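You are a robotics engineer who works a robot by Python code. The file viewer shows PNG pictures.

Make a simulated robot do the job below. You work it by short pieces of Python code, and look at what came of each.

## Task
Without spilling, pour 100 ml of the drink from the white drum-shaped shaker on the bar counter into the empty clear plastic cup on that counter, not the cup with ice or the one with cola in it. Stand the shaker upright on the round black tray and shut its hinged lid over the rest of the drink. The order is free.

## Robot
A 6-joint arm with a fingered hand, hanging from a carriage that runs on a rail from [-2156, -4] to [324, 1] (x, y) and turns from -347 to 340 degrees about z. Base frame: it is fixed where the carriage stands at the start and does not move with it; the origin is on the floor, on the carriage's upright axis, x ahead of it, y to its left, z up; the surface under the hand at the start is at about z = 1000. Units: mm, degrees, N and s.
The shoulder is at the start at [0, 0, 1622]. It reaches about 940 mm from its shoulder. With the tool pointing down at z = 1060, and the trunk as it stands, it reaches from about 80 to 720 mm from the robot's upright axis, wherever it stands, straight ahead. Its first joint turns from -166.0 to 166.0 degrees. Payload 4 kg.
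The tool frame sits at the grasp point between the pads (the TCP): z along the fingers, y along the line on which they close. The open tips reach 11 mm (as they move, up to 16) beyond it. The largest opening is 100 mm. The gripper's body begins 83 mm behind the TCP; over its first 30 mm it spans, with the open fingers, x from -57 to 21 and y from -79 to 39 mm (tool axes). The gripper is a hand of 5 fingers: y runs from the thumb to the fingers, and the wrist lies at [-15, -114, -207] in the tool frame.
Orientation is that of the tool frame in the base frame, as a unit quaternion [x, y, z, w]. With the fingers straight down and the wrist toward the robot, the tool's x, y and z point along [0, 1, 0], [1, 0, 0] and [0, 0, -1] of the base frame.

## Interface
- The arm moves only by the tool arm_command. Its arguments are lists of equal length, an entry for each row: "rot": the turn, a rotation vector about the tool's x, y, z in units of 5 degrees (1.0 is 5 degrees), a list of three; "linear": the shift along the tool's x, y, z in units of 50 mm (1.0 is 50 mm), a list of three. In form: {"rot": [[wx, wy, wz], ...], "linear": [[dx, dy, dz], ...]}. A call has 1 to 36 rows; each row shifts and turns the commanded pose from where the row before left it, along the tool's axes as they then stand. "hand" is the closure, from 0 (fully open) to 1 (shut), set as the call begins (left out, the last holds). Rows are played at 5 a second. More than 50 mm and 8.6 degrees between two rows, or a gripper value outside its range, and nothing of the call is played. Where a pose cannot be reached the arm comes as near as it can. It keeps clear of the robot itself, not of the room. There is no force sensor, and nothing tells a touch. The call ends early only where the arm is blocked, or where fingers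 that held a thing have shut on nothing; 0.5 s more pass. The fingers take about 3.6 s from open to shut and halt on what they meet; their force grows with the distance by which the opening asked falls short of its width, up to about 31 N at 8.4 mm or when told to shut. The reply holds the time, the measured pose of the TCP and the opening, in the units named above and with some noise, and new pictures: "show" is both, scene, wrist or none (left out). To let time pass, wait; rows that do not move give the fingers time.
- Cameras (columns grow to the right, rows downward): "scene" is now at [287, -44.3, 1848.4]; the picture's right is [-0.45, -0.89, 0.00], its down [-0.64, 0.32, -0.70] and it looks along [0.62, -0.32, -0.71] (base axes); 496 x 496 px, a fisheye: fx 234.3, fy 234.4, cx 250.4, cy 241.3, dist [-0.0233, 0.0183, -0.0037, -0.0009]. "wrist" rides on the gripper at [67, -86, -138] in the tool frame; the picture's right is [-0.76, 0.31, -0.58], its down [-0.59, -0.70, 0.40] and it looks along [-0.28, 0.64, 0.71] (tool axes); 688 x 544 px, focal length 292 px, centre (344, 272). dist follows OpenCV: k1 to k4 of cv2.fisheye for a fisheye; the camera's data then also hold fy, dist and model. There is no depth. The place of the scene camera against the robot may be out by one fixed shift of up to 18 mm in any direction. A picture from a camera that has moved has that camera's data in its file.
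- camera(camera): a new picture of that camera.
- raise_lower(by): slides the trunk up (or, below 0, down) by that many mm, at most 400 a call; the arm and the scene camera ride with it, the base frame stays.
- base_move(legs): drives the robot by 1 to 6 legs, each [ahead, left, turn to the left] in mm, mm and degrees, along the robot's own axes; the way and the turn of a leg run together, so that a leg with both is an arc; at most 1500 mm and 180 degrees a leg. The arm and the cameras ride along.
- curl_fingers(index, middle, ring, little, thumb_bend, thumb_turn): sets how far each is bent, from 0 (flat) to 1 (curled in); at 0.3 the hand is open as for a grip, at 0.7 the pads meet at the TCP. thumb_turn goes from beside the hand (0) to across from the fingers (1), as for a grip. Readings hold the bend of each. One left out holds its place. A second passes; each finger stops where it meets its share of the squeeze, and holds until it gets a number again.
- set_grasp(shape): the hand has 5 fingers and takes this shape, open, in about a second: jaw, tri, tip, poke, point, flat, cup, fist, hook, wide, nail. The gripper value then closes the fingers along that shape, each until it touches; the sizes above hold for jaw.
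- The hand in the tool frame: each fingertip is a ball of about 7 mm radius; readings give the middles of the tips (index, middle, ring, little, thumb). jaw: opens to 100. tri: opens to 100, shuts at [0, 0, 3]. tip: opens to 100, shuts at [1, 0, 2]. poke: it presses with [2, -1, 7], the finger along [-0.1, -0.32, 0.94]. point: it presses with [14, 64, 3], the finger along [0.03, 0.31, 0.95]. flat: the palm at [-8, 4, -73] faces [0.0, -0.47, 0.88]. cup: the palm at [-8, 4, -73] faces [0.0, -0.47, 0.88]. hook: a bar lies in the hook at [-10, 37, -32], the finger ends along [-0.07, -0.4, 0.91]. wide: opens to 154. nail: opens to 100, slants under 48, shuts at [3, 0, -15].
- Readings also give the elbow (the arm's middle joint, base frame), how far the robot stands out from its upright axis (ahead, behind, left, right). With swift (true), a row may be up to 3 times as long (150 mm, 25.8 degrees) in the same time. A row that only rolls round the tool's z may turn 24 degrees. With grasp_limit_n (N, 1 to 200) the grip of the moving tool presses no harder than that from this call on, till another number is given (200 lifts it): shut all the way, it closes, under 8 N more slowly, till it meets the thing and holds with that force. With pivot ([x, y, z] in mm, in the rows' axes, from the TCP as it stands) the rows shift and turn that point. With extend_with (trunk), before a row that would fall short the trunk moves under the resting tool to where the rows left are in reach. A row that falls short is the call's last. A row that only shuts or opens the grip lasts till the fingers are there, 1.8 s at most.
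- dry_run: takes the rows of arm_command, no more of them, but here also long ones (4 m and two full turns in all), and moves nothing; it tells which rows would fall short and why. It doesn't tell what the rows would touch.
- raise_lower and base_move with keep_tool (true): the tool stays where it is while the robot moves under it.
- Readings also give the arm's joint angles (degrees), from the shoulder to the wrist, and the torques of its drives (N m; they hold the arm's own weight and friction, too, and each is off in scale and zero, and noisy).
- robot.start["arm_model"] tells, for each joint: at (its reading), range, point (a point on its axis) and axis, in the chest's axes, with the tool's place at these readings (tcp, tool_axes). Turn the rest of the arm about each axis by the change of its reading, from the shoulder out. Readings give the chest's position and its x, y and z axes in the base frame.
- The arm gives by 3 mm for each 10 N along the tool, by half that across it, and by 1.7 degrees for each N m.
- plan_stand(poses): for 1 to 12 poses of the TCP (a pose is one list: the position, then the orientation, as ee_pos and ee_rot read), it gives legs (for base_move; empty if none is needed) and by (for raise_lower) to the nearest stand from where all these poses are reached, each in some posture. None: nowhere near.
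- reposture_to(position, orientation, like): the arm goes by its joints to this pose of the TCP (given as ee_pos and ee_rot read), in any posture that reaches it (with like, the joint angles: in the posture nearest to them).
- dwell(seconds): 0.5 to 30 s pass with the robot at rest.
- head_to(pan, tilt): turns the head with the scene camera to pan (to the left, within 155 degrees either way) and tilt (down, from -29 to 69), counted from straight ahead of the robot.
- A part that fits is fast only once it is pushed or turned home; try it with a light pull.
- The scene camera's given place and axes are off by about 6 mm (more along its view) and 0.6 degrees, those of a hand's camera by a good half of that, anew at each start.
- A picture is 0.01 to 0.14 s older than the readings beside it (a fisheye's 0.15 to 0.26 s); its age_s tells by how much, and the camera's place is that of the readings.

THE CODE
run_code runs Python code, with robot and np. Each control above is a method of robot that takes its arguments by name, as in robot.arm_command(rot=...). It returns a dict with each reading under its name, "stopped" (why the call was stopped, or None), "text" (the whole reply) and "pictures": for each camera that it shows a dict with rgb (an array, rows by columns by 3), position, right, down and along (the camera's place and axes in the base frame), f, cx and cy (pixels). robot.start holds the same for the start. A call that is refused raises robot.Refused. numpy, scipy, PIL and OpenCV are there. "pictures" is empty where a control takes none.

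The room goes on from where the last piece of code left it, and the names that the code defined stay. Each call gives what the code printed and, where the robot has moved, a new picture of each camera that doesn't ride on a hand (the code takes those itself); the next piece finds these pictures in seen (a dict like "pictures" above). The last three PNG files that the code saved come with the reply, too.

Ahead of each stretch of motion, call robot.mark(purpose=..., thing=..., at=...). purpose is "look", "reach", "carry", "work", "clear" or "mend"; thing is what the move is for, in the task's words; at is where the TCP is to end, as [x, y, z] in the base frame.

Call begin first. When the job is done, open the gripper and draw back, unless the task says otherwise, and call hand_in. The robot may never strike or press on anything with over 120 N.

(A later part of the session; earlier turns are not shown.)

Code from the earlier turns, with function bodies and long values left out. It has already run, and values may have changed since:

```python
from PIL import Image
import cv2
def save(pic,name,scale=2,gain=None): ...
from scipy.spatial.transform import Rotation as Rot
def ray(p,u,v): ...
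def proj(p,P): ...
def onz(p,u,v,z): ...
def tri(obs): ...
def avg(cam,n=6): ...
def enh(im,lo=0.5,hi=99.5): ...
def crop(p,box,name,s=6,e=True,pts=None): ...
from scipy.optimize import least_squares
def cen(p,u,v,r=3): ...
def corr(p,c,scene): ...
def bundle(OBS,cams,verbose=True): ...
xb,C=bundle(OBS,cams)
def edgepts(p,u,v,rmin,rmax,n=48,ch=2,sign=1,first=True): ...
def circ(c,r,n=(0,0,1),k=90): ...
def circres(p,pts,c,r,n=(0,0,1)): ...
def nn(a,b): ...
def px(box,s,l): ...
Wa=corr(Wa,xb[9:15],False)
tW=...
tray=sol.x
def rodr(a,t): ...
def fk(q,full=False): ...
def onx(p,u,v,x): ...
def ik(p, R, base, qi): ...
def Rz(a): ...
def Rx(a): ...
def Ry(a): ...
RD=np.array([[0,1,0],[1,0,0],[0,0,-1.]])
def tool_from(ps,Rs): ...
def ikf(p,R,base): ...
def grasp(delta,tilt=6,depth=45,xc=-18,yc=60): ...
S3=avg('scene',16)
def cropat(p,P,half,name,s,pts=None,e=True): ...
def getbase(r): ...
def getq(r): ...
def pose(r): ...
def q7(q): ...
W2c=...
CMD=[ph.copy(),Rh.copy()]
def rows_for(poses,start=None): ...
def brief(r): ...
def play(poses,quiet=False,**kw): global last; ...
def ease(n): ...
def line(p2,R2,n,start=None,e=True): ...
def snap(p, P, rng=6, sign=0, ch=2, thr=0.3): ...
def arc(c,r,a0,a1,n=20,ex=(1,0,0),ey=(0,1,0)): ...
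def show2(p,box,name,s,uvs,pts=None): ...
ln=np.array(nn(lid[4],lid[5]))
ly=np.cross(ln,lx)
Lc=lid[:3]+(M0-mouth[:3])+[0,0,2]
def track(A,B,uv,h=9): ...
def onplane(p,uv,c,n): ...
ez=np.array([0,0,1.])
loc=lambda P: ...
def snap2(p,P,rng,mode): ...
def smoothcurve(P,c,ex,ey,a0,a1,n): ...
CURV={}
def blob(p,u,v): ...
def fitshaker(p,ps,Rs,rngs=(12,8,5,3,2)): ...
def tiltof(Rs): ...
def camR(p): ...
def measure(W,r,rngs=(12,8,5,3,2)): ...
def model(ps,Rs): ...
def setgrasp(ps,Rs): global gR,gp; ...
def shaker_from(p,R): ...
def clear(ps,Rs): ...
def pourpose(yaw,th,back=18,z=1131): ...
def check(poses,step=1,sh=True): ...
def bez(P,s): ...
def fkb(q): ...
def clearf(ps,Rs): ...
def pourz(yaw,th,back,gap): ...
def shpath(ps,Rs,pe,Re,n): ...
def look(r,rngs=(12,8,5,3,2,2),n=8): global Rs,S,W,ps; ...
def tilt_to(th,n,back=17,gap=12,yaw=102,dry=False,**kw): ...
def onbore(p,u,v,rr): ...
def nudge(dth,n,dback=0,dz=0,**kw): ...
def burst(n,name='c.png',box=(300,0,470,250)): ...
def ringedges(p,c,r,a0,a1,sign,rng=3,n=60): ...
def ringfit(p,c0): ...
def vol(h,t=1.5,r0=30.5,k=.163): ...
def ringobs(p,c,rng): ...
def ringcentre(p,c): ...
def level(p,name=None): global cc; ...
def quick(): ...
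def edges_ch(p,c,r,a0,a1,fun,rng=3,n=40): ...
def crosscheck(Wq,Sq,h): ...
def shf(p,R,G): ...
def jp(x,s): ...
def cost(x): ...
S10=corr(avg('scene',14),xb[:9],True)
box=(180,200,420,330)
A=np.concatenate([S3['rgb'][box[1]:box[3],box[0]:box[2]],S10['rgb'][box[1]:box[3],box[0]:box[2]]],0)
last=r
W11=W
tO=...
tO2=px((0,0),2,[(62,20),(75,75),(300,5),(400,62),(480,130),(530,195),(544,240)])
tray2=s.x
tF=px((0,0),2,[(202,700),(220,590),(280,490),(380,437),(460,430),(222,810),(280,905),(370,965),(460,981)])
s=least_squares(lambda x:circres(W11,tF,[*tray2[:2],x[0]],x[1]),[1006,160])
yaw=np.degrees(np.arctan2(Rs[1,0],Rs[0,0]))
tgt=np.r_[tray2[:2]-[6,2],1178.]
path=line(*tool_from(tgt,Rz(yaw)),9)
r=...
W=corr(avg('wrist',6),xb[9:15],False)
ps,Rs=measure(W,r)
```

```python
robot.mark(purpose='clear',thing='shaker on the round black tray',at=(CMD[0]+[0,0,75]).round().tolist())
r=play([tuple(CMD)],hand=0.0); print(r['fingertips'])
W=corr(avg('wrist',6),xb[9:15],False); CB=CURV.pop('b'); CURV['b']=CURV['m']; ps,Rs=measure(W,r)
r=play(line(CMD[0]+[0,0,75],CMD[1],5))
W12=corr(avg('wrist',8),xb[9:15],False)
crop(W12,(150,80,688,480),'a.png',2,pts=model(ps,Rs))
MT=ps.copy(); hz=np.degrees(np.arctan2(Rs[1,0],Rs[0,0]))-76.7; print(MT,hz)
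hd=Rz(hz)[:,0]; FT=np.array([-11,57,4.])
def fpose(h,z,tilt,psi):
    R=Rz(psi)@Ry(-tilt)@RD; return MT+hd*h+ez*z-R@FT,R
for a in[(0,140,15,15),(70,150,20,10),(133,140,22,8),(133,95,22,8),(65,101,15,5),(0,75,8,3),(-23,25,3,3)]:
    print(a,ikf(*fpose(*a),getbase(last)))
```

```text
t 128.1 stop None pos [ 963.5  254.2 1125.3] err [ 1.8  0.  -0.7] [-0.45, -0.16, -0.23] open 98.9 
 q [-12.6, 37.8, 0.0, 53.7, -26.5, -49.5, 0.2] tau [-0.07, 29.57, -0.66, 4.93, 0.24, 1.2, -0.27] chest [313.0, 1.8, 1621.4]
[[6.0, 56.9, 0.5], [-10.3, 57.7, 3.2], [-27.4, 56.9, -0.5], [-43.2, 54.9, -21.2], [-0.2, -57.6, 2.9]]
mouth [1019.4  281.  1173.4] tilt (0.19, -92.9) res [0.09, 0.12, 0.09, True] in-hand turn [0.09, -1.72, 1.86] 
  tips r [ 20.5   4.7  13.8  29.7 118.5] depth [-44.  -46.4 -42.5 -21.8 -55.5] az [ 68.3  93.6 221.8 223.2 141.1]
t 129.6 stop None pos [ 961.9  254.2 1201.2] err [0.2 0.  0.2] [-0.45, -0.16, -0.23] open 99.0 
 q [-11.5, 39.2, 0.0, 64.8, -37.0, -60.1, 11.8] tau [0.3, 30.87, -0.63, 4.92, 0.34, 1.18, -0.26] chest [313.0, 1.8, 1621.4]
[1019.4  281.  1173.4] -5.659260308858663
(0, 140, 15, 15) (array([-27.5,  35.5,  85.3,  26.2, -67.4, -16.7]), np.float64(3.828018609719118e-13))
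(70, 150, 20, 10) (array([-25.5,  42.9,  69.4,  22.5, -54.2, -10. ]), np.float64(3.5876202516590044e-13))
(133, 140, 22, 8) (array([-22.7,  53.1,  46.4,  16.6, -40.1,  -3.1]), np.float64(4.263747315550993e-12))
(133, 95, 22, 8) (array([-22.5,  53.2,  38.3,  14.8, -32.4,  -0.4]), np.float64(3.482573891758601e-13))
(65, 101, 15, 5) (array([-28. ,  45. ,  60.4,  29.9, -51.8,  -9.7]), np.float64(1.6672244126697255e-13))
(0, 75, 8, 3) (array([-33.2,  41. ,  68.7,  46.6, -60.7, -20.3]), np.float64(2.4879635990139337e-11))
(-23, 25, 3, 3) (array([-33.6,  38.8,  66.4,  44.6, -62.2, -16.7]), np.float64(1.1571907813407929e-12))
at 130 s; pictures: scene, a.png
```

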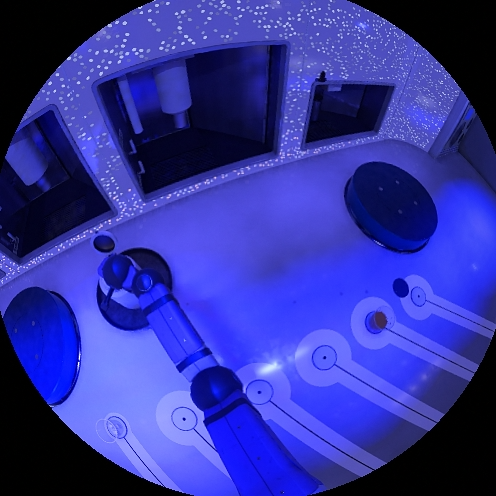

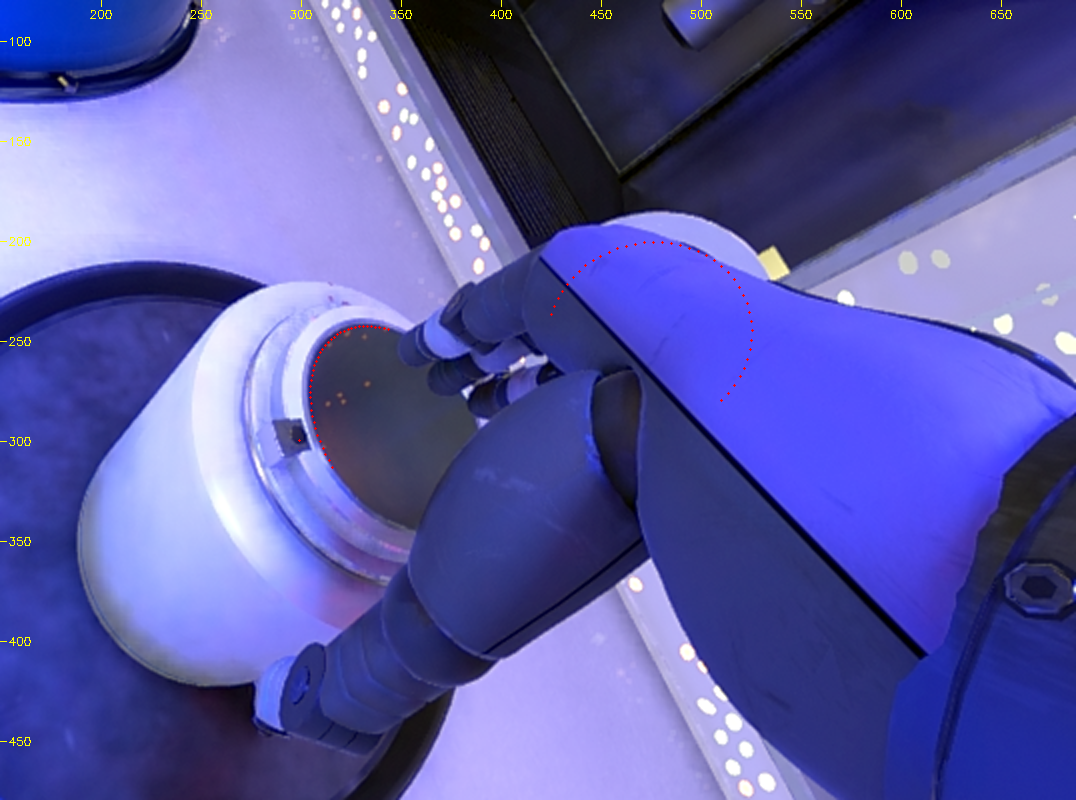

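```python
F0=CMD[0]+CMD[1]@FT; pE,RE=fpose(134,96,22,4); w=Rot.from_matrix(CMD[1].T@RE).as_rotvec()
HP=lambda h,z:MT+hd*h+ez*z
path=[]
for s in ease(15):
    F=bez([F0,HP(-5,170),HP(60,195),HP(150,185),HP(134,96)],s); R=CMD[1]@Rot.from_rotvec(w*(1-(1-s)**2)).as_matrix(); path.append((F-R@FT,R))
LP=ps+np.concatenate([loc(circ(Lc-ln*t,r_,ln,48)) for t in(0,12,25) for r_ in(20,35,51)]+[loc(np.array([Lc+ly*58]))])@Rs.T
HPTS=np.array([[6,56,0],[-11,57,4],[-28,58,0],[-43,54,-21],[0,-58,3],[6,60,-25],[-11,60,-25],[-28,60,-25],[-48,45,-55],[10,45,-55],[0,-20,-55]])
print([int(np.linalg.norm((p+HPTS@R.T)[:,None]-LP[None],axis=2).min()) for p,R in path])
check(path,3,sh=False); rot,lin=rows_for(path); print(np.linalg.norm(rot,axis=1).max()*5,np.linalg.norm(lin,axis=1).max()*50)
d=robot.dry_run(rot=rot,linear=lin)['text']; print(d)
if d.startswith('every row') and min(np.linalg.norm((p+HPTS@R.T)[:,None]-LP[None],axis=2).min() for p,R in path)>12:
    robot.mark(purpose='reach',thing="the shaker's hinged lid",at=path[-1][0].round().tolist())
    r=play(path)
    W13=corr(avg('wrist',8),xb[9:15],False); crop(W13,(150,150,520,520),'a.png',3,pts=model(ps,Rs))
```

```text
[57, 62, 66, 67, 62, 56, 49, 43, 40, 41, 33, 25, 20, 20, 16]
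0 [-11.  39.  66. -38. -61.  13.] e0.0 dq2 [ 961.4  255.  1207.6]
3 [-16.  37.  79. -21. -68.  11.] e0.0 dq10 [ 969.5  263.6 1274.8]
6 [-24.  43.  75.  19. -63. -12.] e0.0 dq9 [1018.1  271.9 1326.6]
9 [-25.  52.  53.  23. -46.  -7.] e0.0 dq8 [1079.9  274.3 1315.7]
12 [-24.  56.  36.  21. -33.  -1.] e0.0 dq4 [1099.4  274.8 1268. ]
14 [-25.  56.  33.  20. -30.   0.] e0.0 dq1 [1097.8  275.  1251.7]
5.1020376907037415 26.51685565991747
every row is in reach
fingertips at the last pose, as now bent (base frame): [[1149.0, 284.0, 1272.0], [1153.0, 267.0, 1269.0], [1153.0, 251.0, 1273.0], [1143.0, 233.0, 1291.0], [1046.0, 271.0, 1227.0]]
t 133.0 stop None pos [1098.6  274.4 1250.3] err [ 0.8 -0.6 -1.4] [-0.41, -0.05, -0.2] open 99.0 
 q [-24.8, 56.8, 0.0, 31.0, 20.8, -29.0, 0.5] tau [-0.15, 36.15, -0.65, 5.57, 0.17, 1.46, -0.25] chest [314.2, 0.8, 1621.9]
at 133 s; pictures: scene, a.png
```

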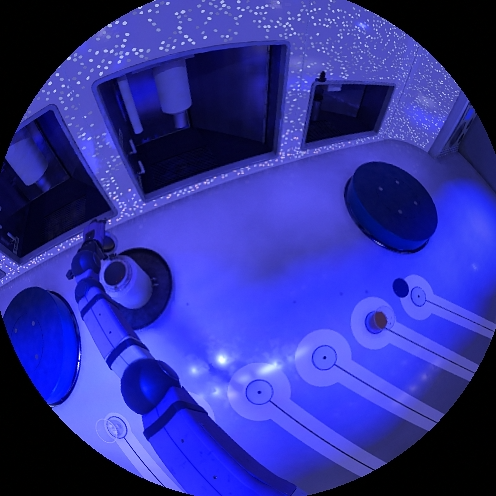

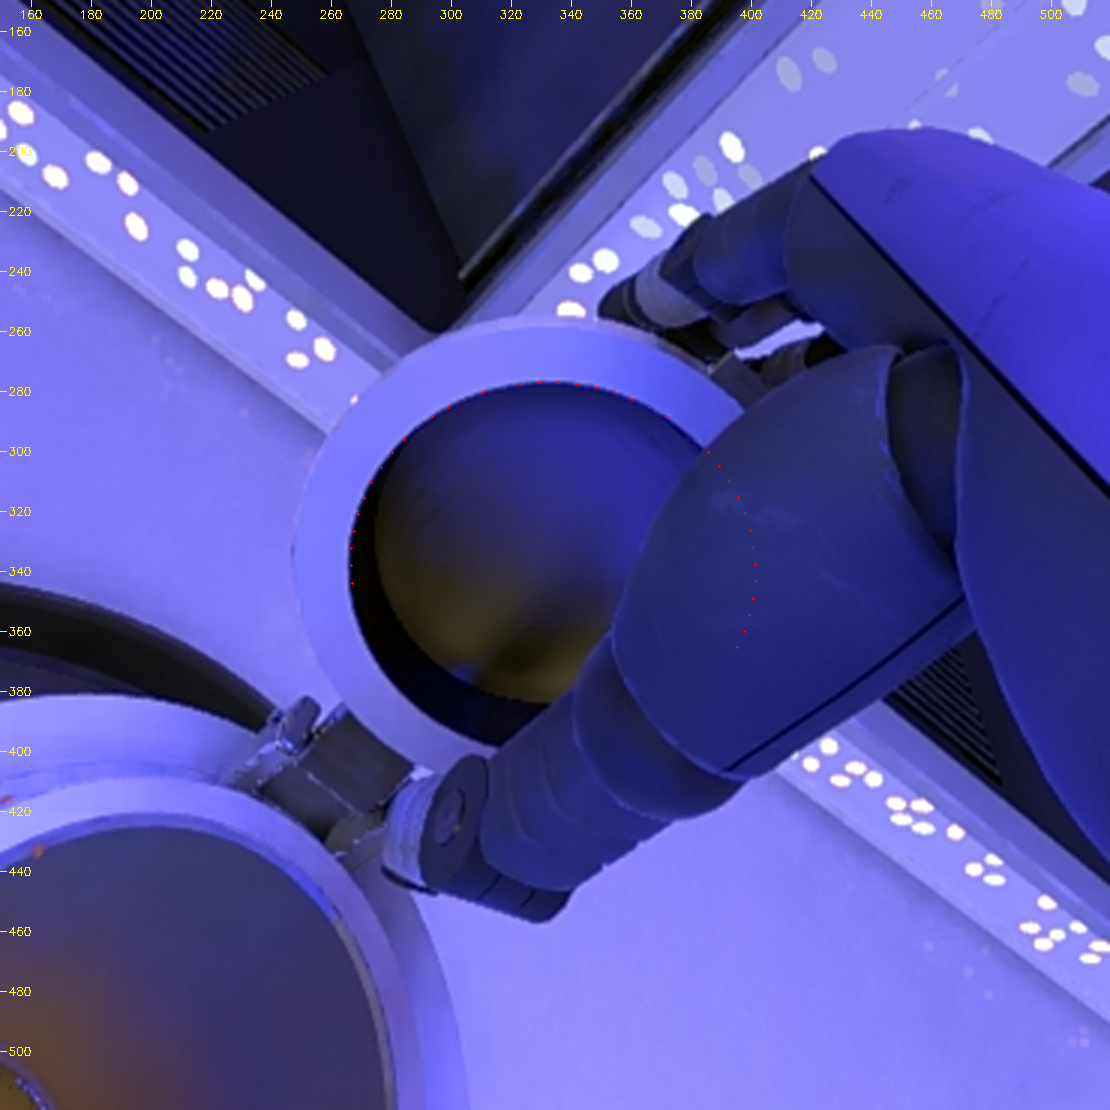

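```python
from scipy.interpolate import PchipInterpolator
key=np.array([[134,96,22],[110,99,19.5],[84,102,16]]+[[65+92*np.cos(np.radians(a)),8+92*np.sin(np.radians(a)),t] for a,t in((95,12),(110,8),(127,5))])
L=np.r_[0,np.cumsum(np.linalg.norm(np.diff(key[:,:2],axis=0),axis=1))]; f=PchipInterpolator(L/L[-1],key)
path=[fpose(*f(s),4) for s in ease(15)]; check(path,5,sh=False)
robot.mark(purpose='work',thing="shut the shaker's hinged lid",at=fpose(-23,25,3,4)[0].round().tolist())
r=play(path); print(r['fingertips'])
W14=corr(avg('wrist',8),xb[9:15],False); crop(W14,(150,150,470,470),'a.png',3,pts=ps+CURV['m'][0]@Rs.T)
S14=corr(avg('scene',8),xb[:9],True); cropat(S14,MT,50,'b.png',8)
```

```text
0 [-25.  55.  35.  21. -31.   0.] e0.0 dq4 [1096.1  275.2 1252.1]
5 [-27.  48.  53.  27. -46.  -6.] e0.0 dq4 [1051.6  279.3 1262.6]
10 [-31.  46.  63.  41. -61. -18.] e0.0 dq3 [ 990.9  285.1 1262.9]
14 [-32.  44.  65.  46. -64. -21.] e0.0 dq0 [ 971.2  287.1 1253.9]
t 136.2 stop None pos [ 971.5  286.8 1251.8] err [ 0.3 -0.3 -2.1] [-0.23, -0.28, -0.28] open 99.0 
 q [-32.0, 44.5, 0.0, 64.7, 45.5, -63.3, -20.7] tau [-0.11, 32.77, -0.7, 4.64, -0.12, 1.2, -0.26] chest [314.1, 0.8, 1621.9]
[[6.0, 56.9, 0.5], [-10.3, 57.7, 3.2], [-27.4, 56.9, -0.5], [-44.3, 53.7, -21.0], [-0.2, -57.6, 2.9]]
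b.png (np.int64(64), np.int64(222), np.int64(164), np.int64(322))
at 136 s; pictures: scene, a.png, b.png
```

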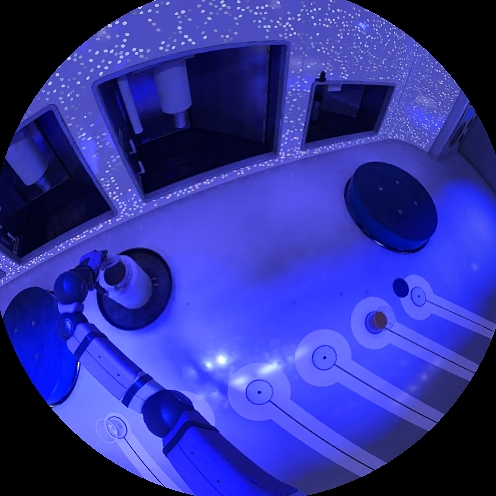

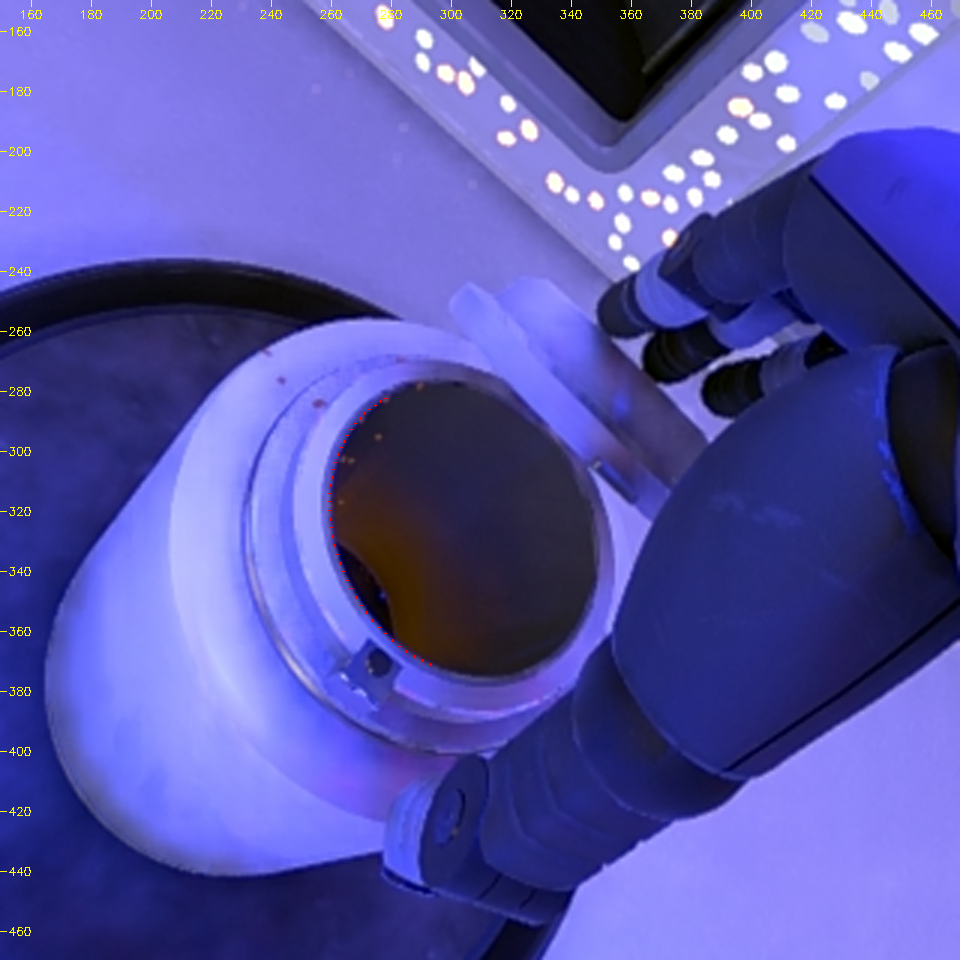

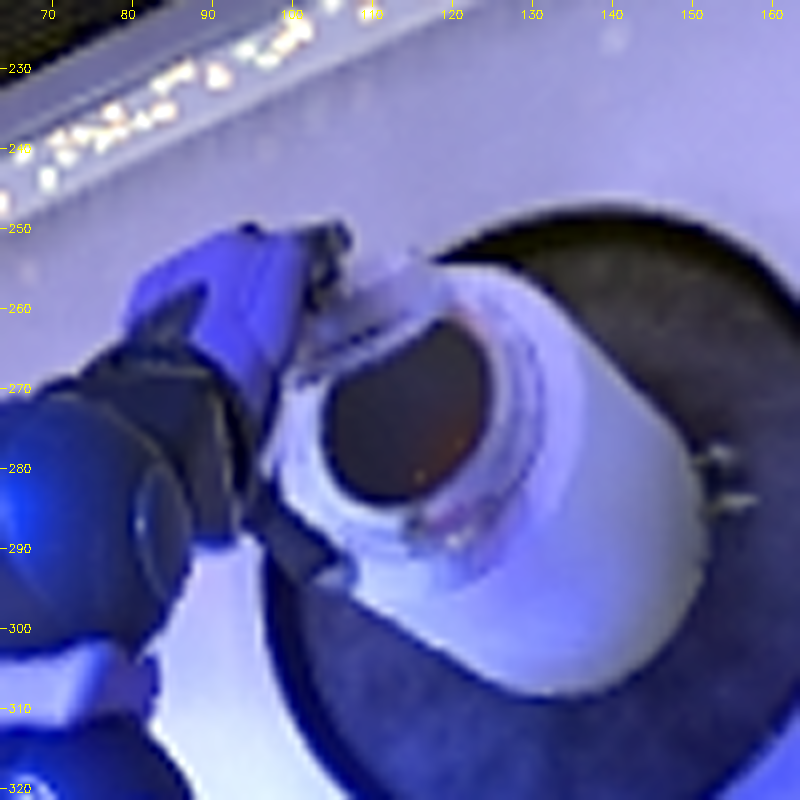

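```python
path=[]
for s in ease(9):
    a=np.radians(127+(166-127)*s); path.append(fpose(65+92*np.cos(a),8+92*np.sin(a),5-3*s,4))
r=play(path); print(r['fingertips'])
Wl=[corr(avg('wrist',4),xb[9:15],False)]
for i in range(4):
    if r['joint torques'][3]<2.2: break
    r=play(line(CMD[0]-[0,0,2.5],CMD[1],1)); print(r['fingertips'])
Wl.append(corr(avg('wrist',6),xb[9:15],False))
crop(Wl[0],(260,200,420,380),'a.png',5); crop(Wl[1],(260,200,420,380),'b.png',5)
```

```text
t 138.2 stop None pos [ 938.6  290.5 1205.2] err [ 1.1  0.1 -0.4] [-0.05, -0.43, -0.27] open 99.0 
 q [-33.6, 39.2, 0.0, 66.9, 45.1, -63.5, -18.1] tau [-0.06, 30.33, -0.57, 4.96, -0.15, 1.24, -0.23] chest [314.1, 0.8, 1621.9]
[[6.0, 56.9, 0.5], [-10.3, 57.7, 3.2], [-27.4, 56.9, -0.5], [-44.3, 53.7, -21.0], [-0.2, -57.6, 2.9]]
t 138.7 stop None pos [ 938.6  290.7 1204.2] err [1.1 0.3 1.1] [-0.05, -0.43, -0.35] open 99.0 
 q [-33.6, 39.0, 0.0, 66.8, 44.8, -63.2, -17.7] tau [-0.2, 28.52, -0.72, 4.03, 0.02, 1.03, -0.28] chest [314.2, 0.8, 1621.9]
[[6.0, 56.9, 0.5], [-10.3, 57.7, 3.2], [-27.4, 56.9, -0.5], [-44.3, 53.7, -21.0], [-0.2, -57.6, 2.9]]
t 139.3 stop None pos [ 939.   289.6 1203. ] err [ 1.5 -0.8  2.4] [-0.2, -0.76, -0.36] open 99.0 
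 q [-33.7, 39.1, 0.0, 66.5, 44.9, -62.8, -17.8] tau [-0.29, 25.28, -0.59, 2.54, 0.03, 0.59, -0.27] chest [314.3, 0.9, 1622.0]
[[6.0, 56.9, 0.5], [-10.3, 57.7, 3.2], [-27.4, 56.9, -0.5], [-44.3, 53.7, -21.0], [-0.2, -57.6, 2.9]]
t 140.0 stop None pos [ 939.5  291.2 1202.6] err [2.  0.8 4.5] [-0.19, -1.09, -0.36] open 97.8 
 q [-33.6, 38.9, 0.0, 66.6, 44.4, -62.4, -17.4] tau [0.12, 23.04, -0.65, 1.61, 0.16, 0.36, -0.32] chest [314.3, 1.0, 1622.0]
[[6.0, 56.9, 0.5], [-10.6, 55.7, 3.0], [-27.4, 56.9, -0.5], [-44.3, 53.7, -21.0], [-0.2, -57.6, 2.9]]
at 140 s; pictures: scene, a.png, b.png
```

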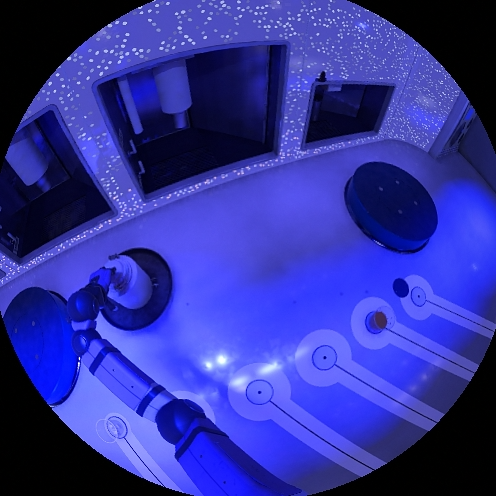

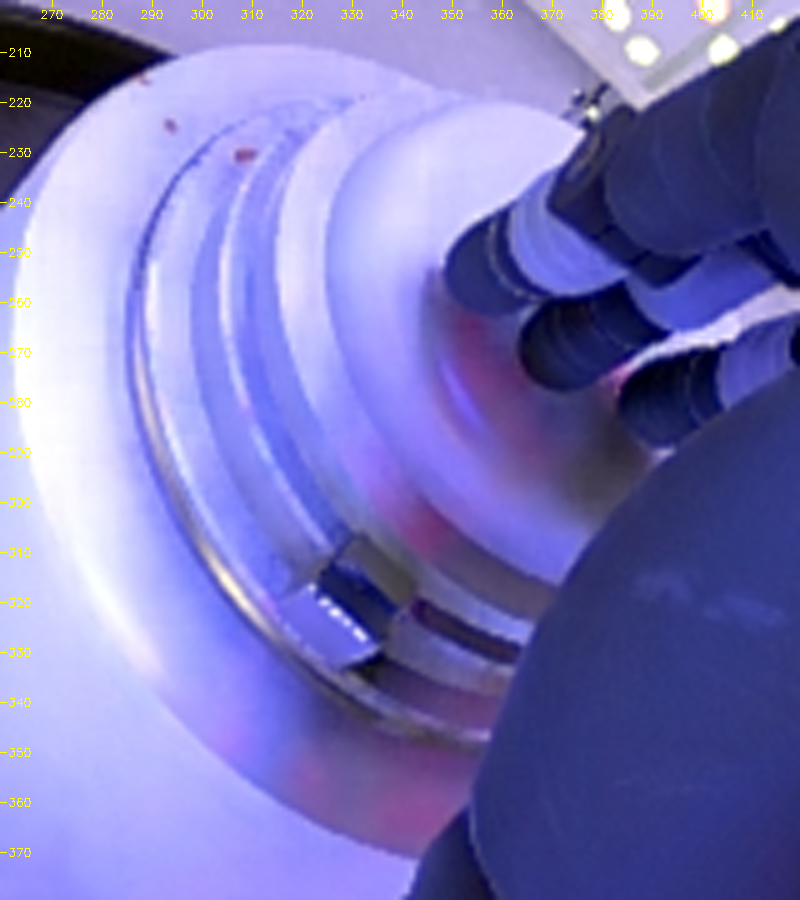

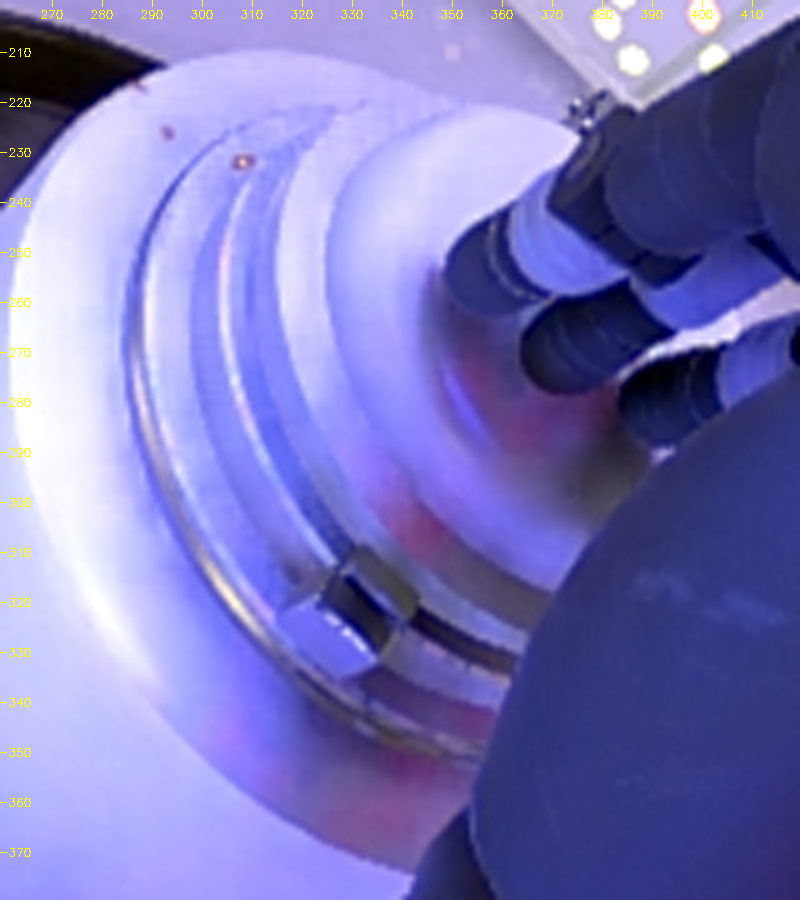

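```python
P0=CMD[0].copy(); PE=P0+[-75,-15,75]; RE=Rz(10)@Ry(-12)@RD; w=Rot.from_matrix(CMD[1].T@RE).as_rotvec()
path=[(bez([P0,P0+[0,0,60],PE],s),CMD[1]@Rot.from_rotvec(w*s).as_matrix()) for s in ease(8)]
check(path,4,sh=False)
robot.mark(purpose='clear',thing='shut shaker on the round black tray',at=PE.round().tolist())
r=play(path)
W15=corr(avg('wrist',10),xb[9:15],False); S15=corr(avg('scene',10),xb[:9],True)
cropat(W15,MT,90,'a.png',5,pts=np.r_[circ(MT+[0,0,1],51,k=36)])
crop(W15,(0,0,688,544),'b.png',2,e=False)
crop(S15,(60,200,460,470),'c.png',3)
```

```text
0 [-33.  39.  68.  44. -64. -18.] e0.0 dq1 [ 937.4  290.4 1203.2]
4 [-36.  34.  86.  60. -67. -37.] e0.0 dq6 [ 902.5  283.4 1259.1]
7 [-39.  29.  98.  71. -67. -49.] e0.0 dq2 [ 862.5  275.4 1273.1]
t 142.1 stop None pos [ 863.9  275.5 1271.6] err [ 1.4  0.1 -1.5] [-0.37, -0.09, -0.17] open 99.5 
 q [-39.6, 29.1, 0.0, 97.3, 70.1, -66.2, -48.2] tau [-0.2, 26.23, -0.61, 3.98, -0.48, 0.97, -0.31] chest [314.2, 0.8, 1621.9]
a.png (np.int64(235), np.int64(186), np.int64(415), np.int64(366))
at 142 s; pictures: scene, a.png, b.png, c.png
```

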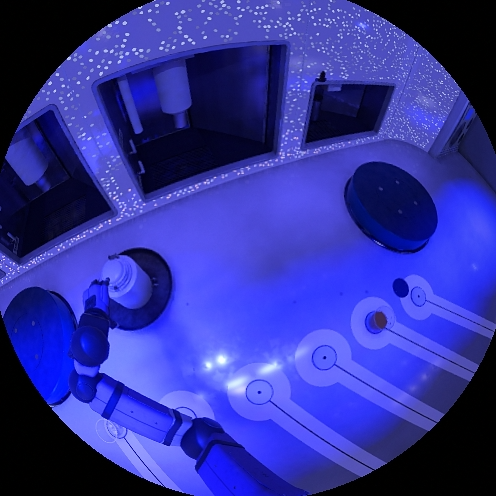

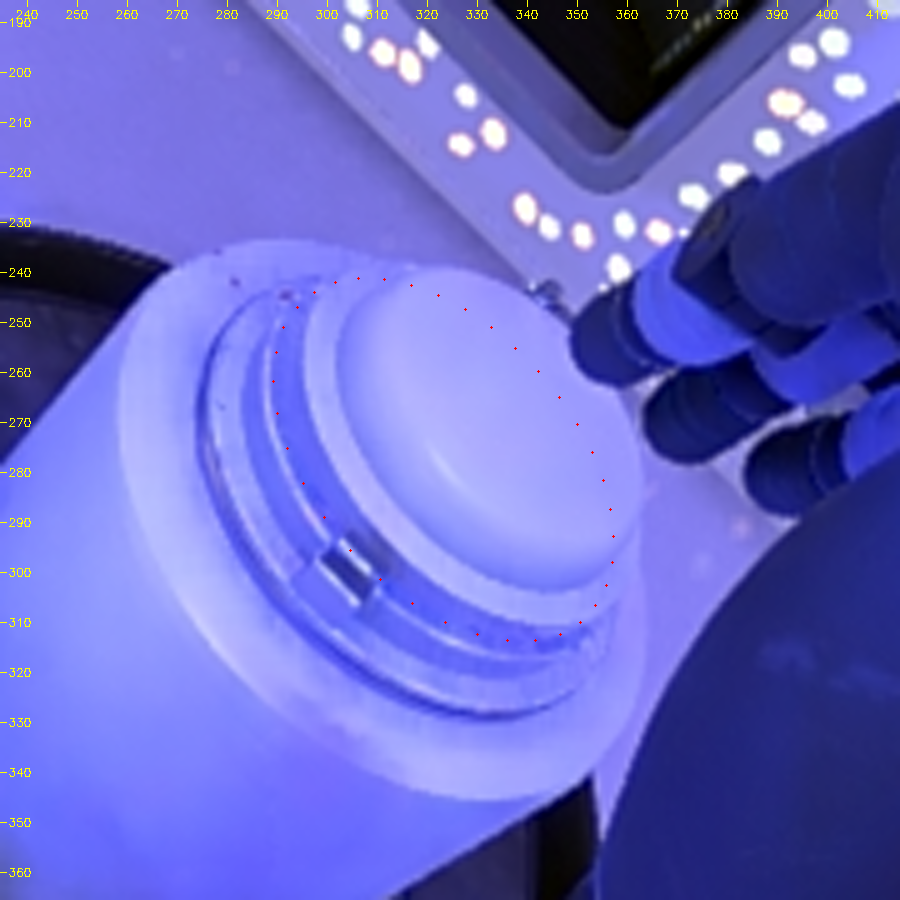

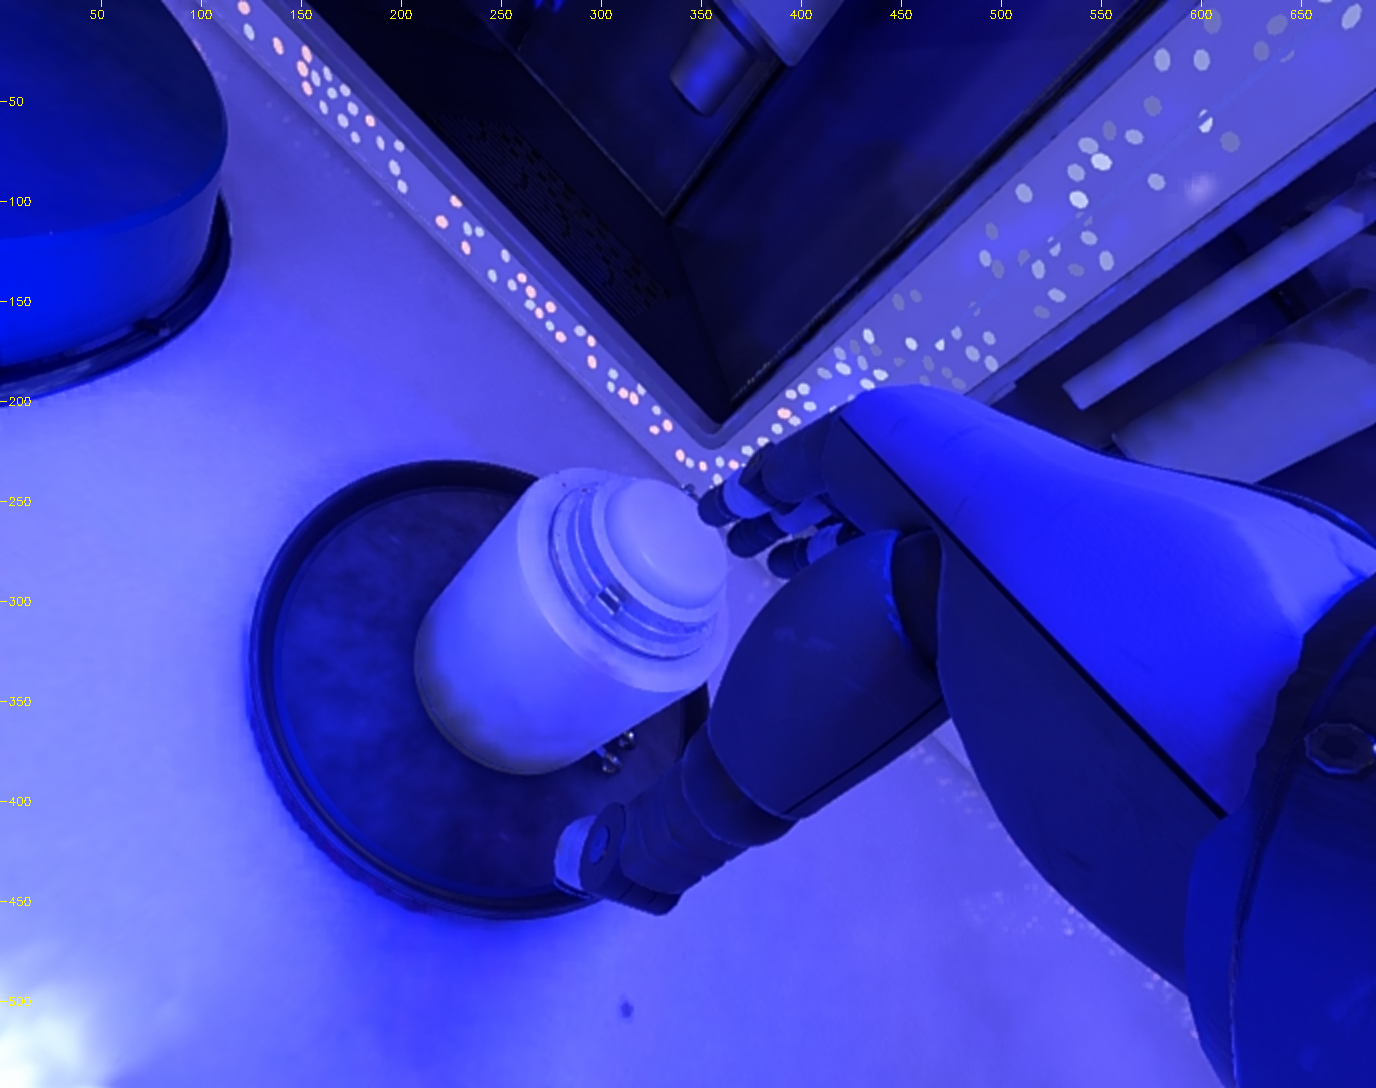

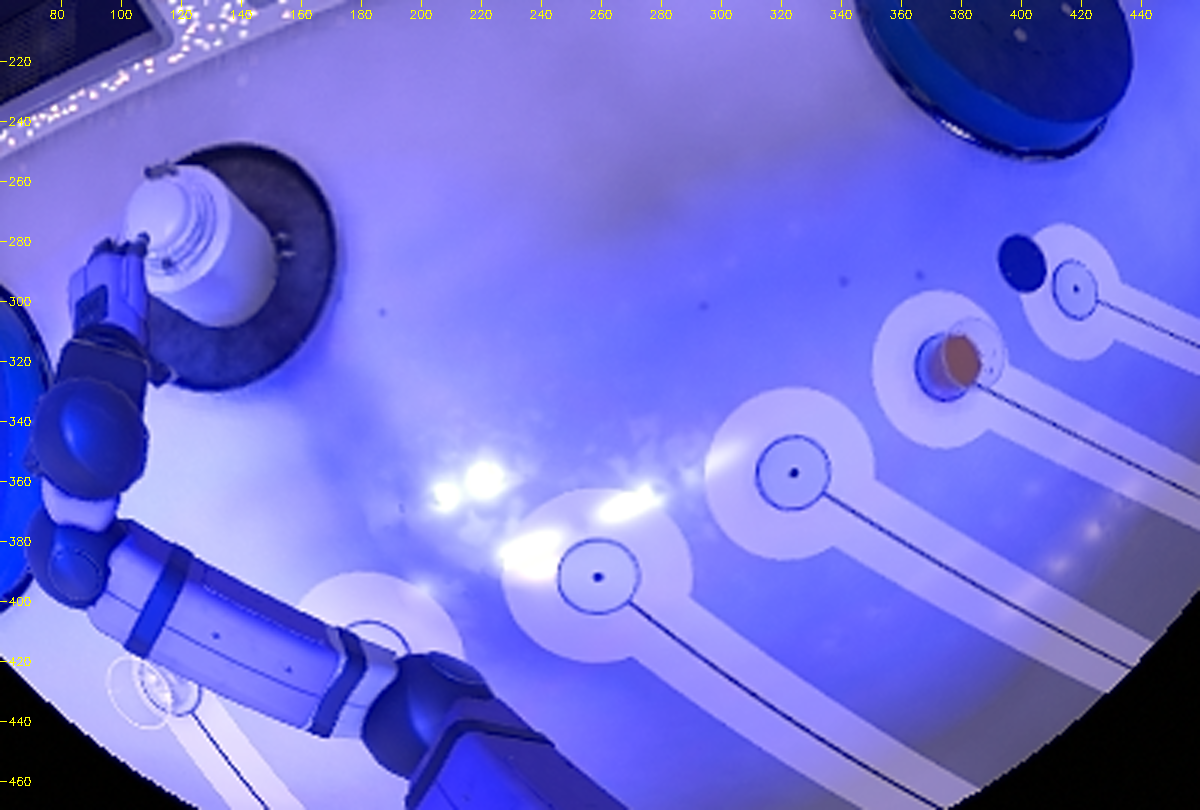

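Request:
hand_in()

```text
Handed in.
```

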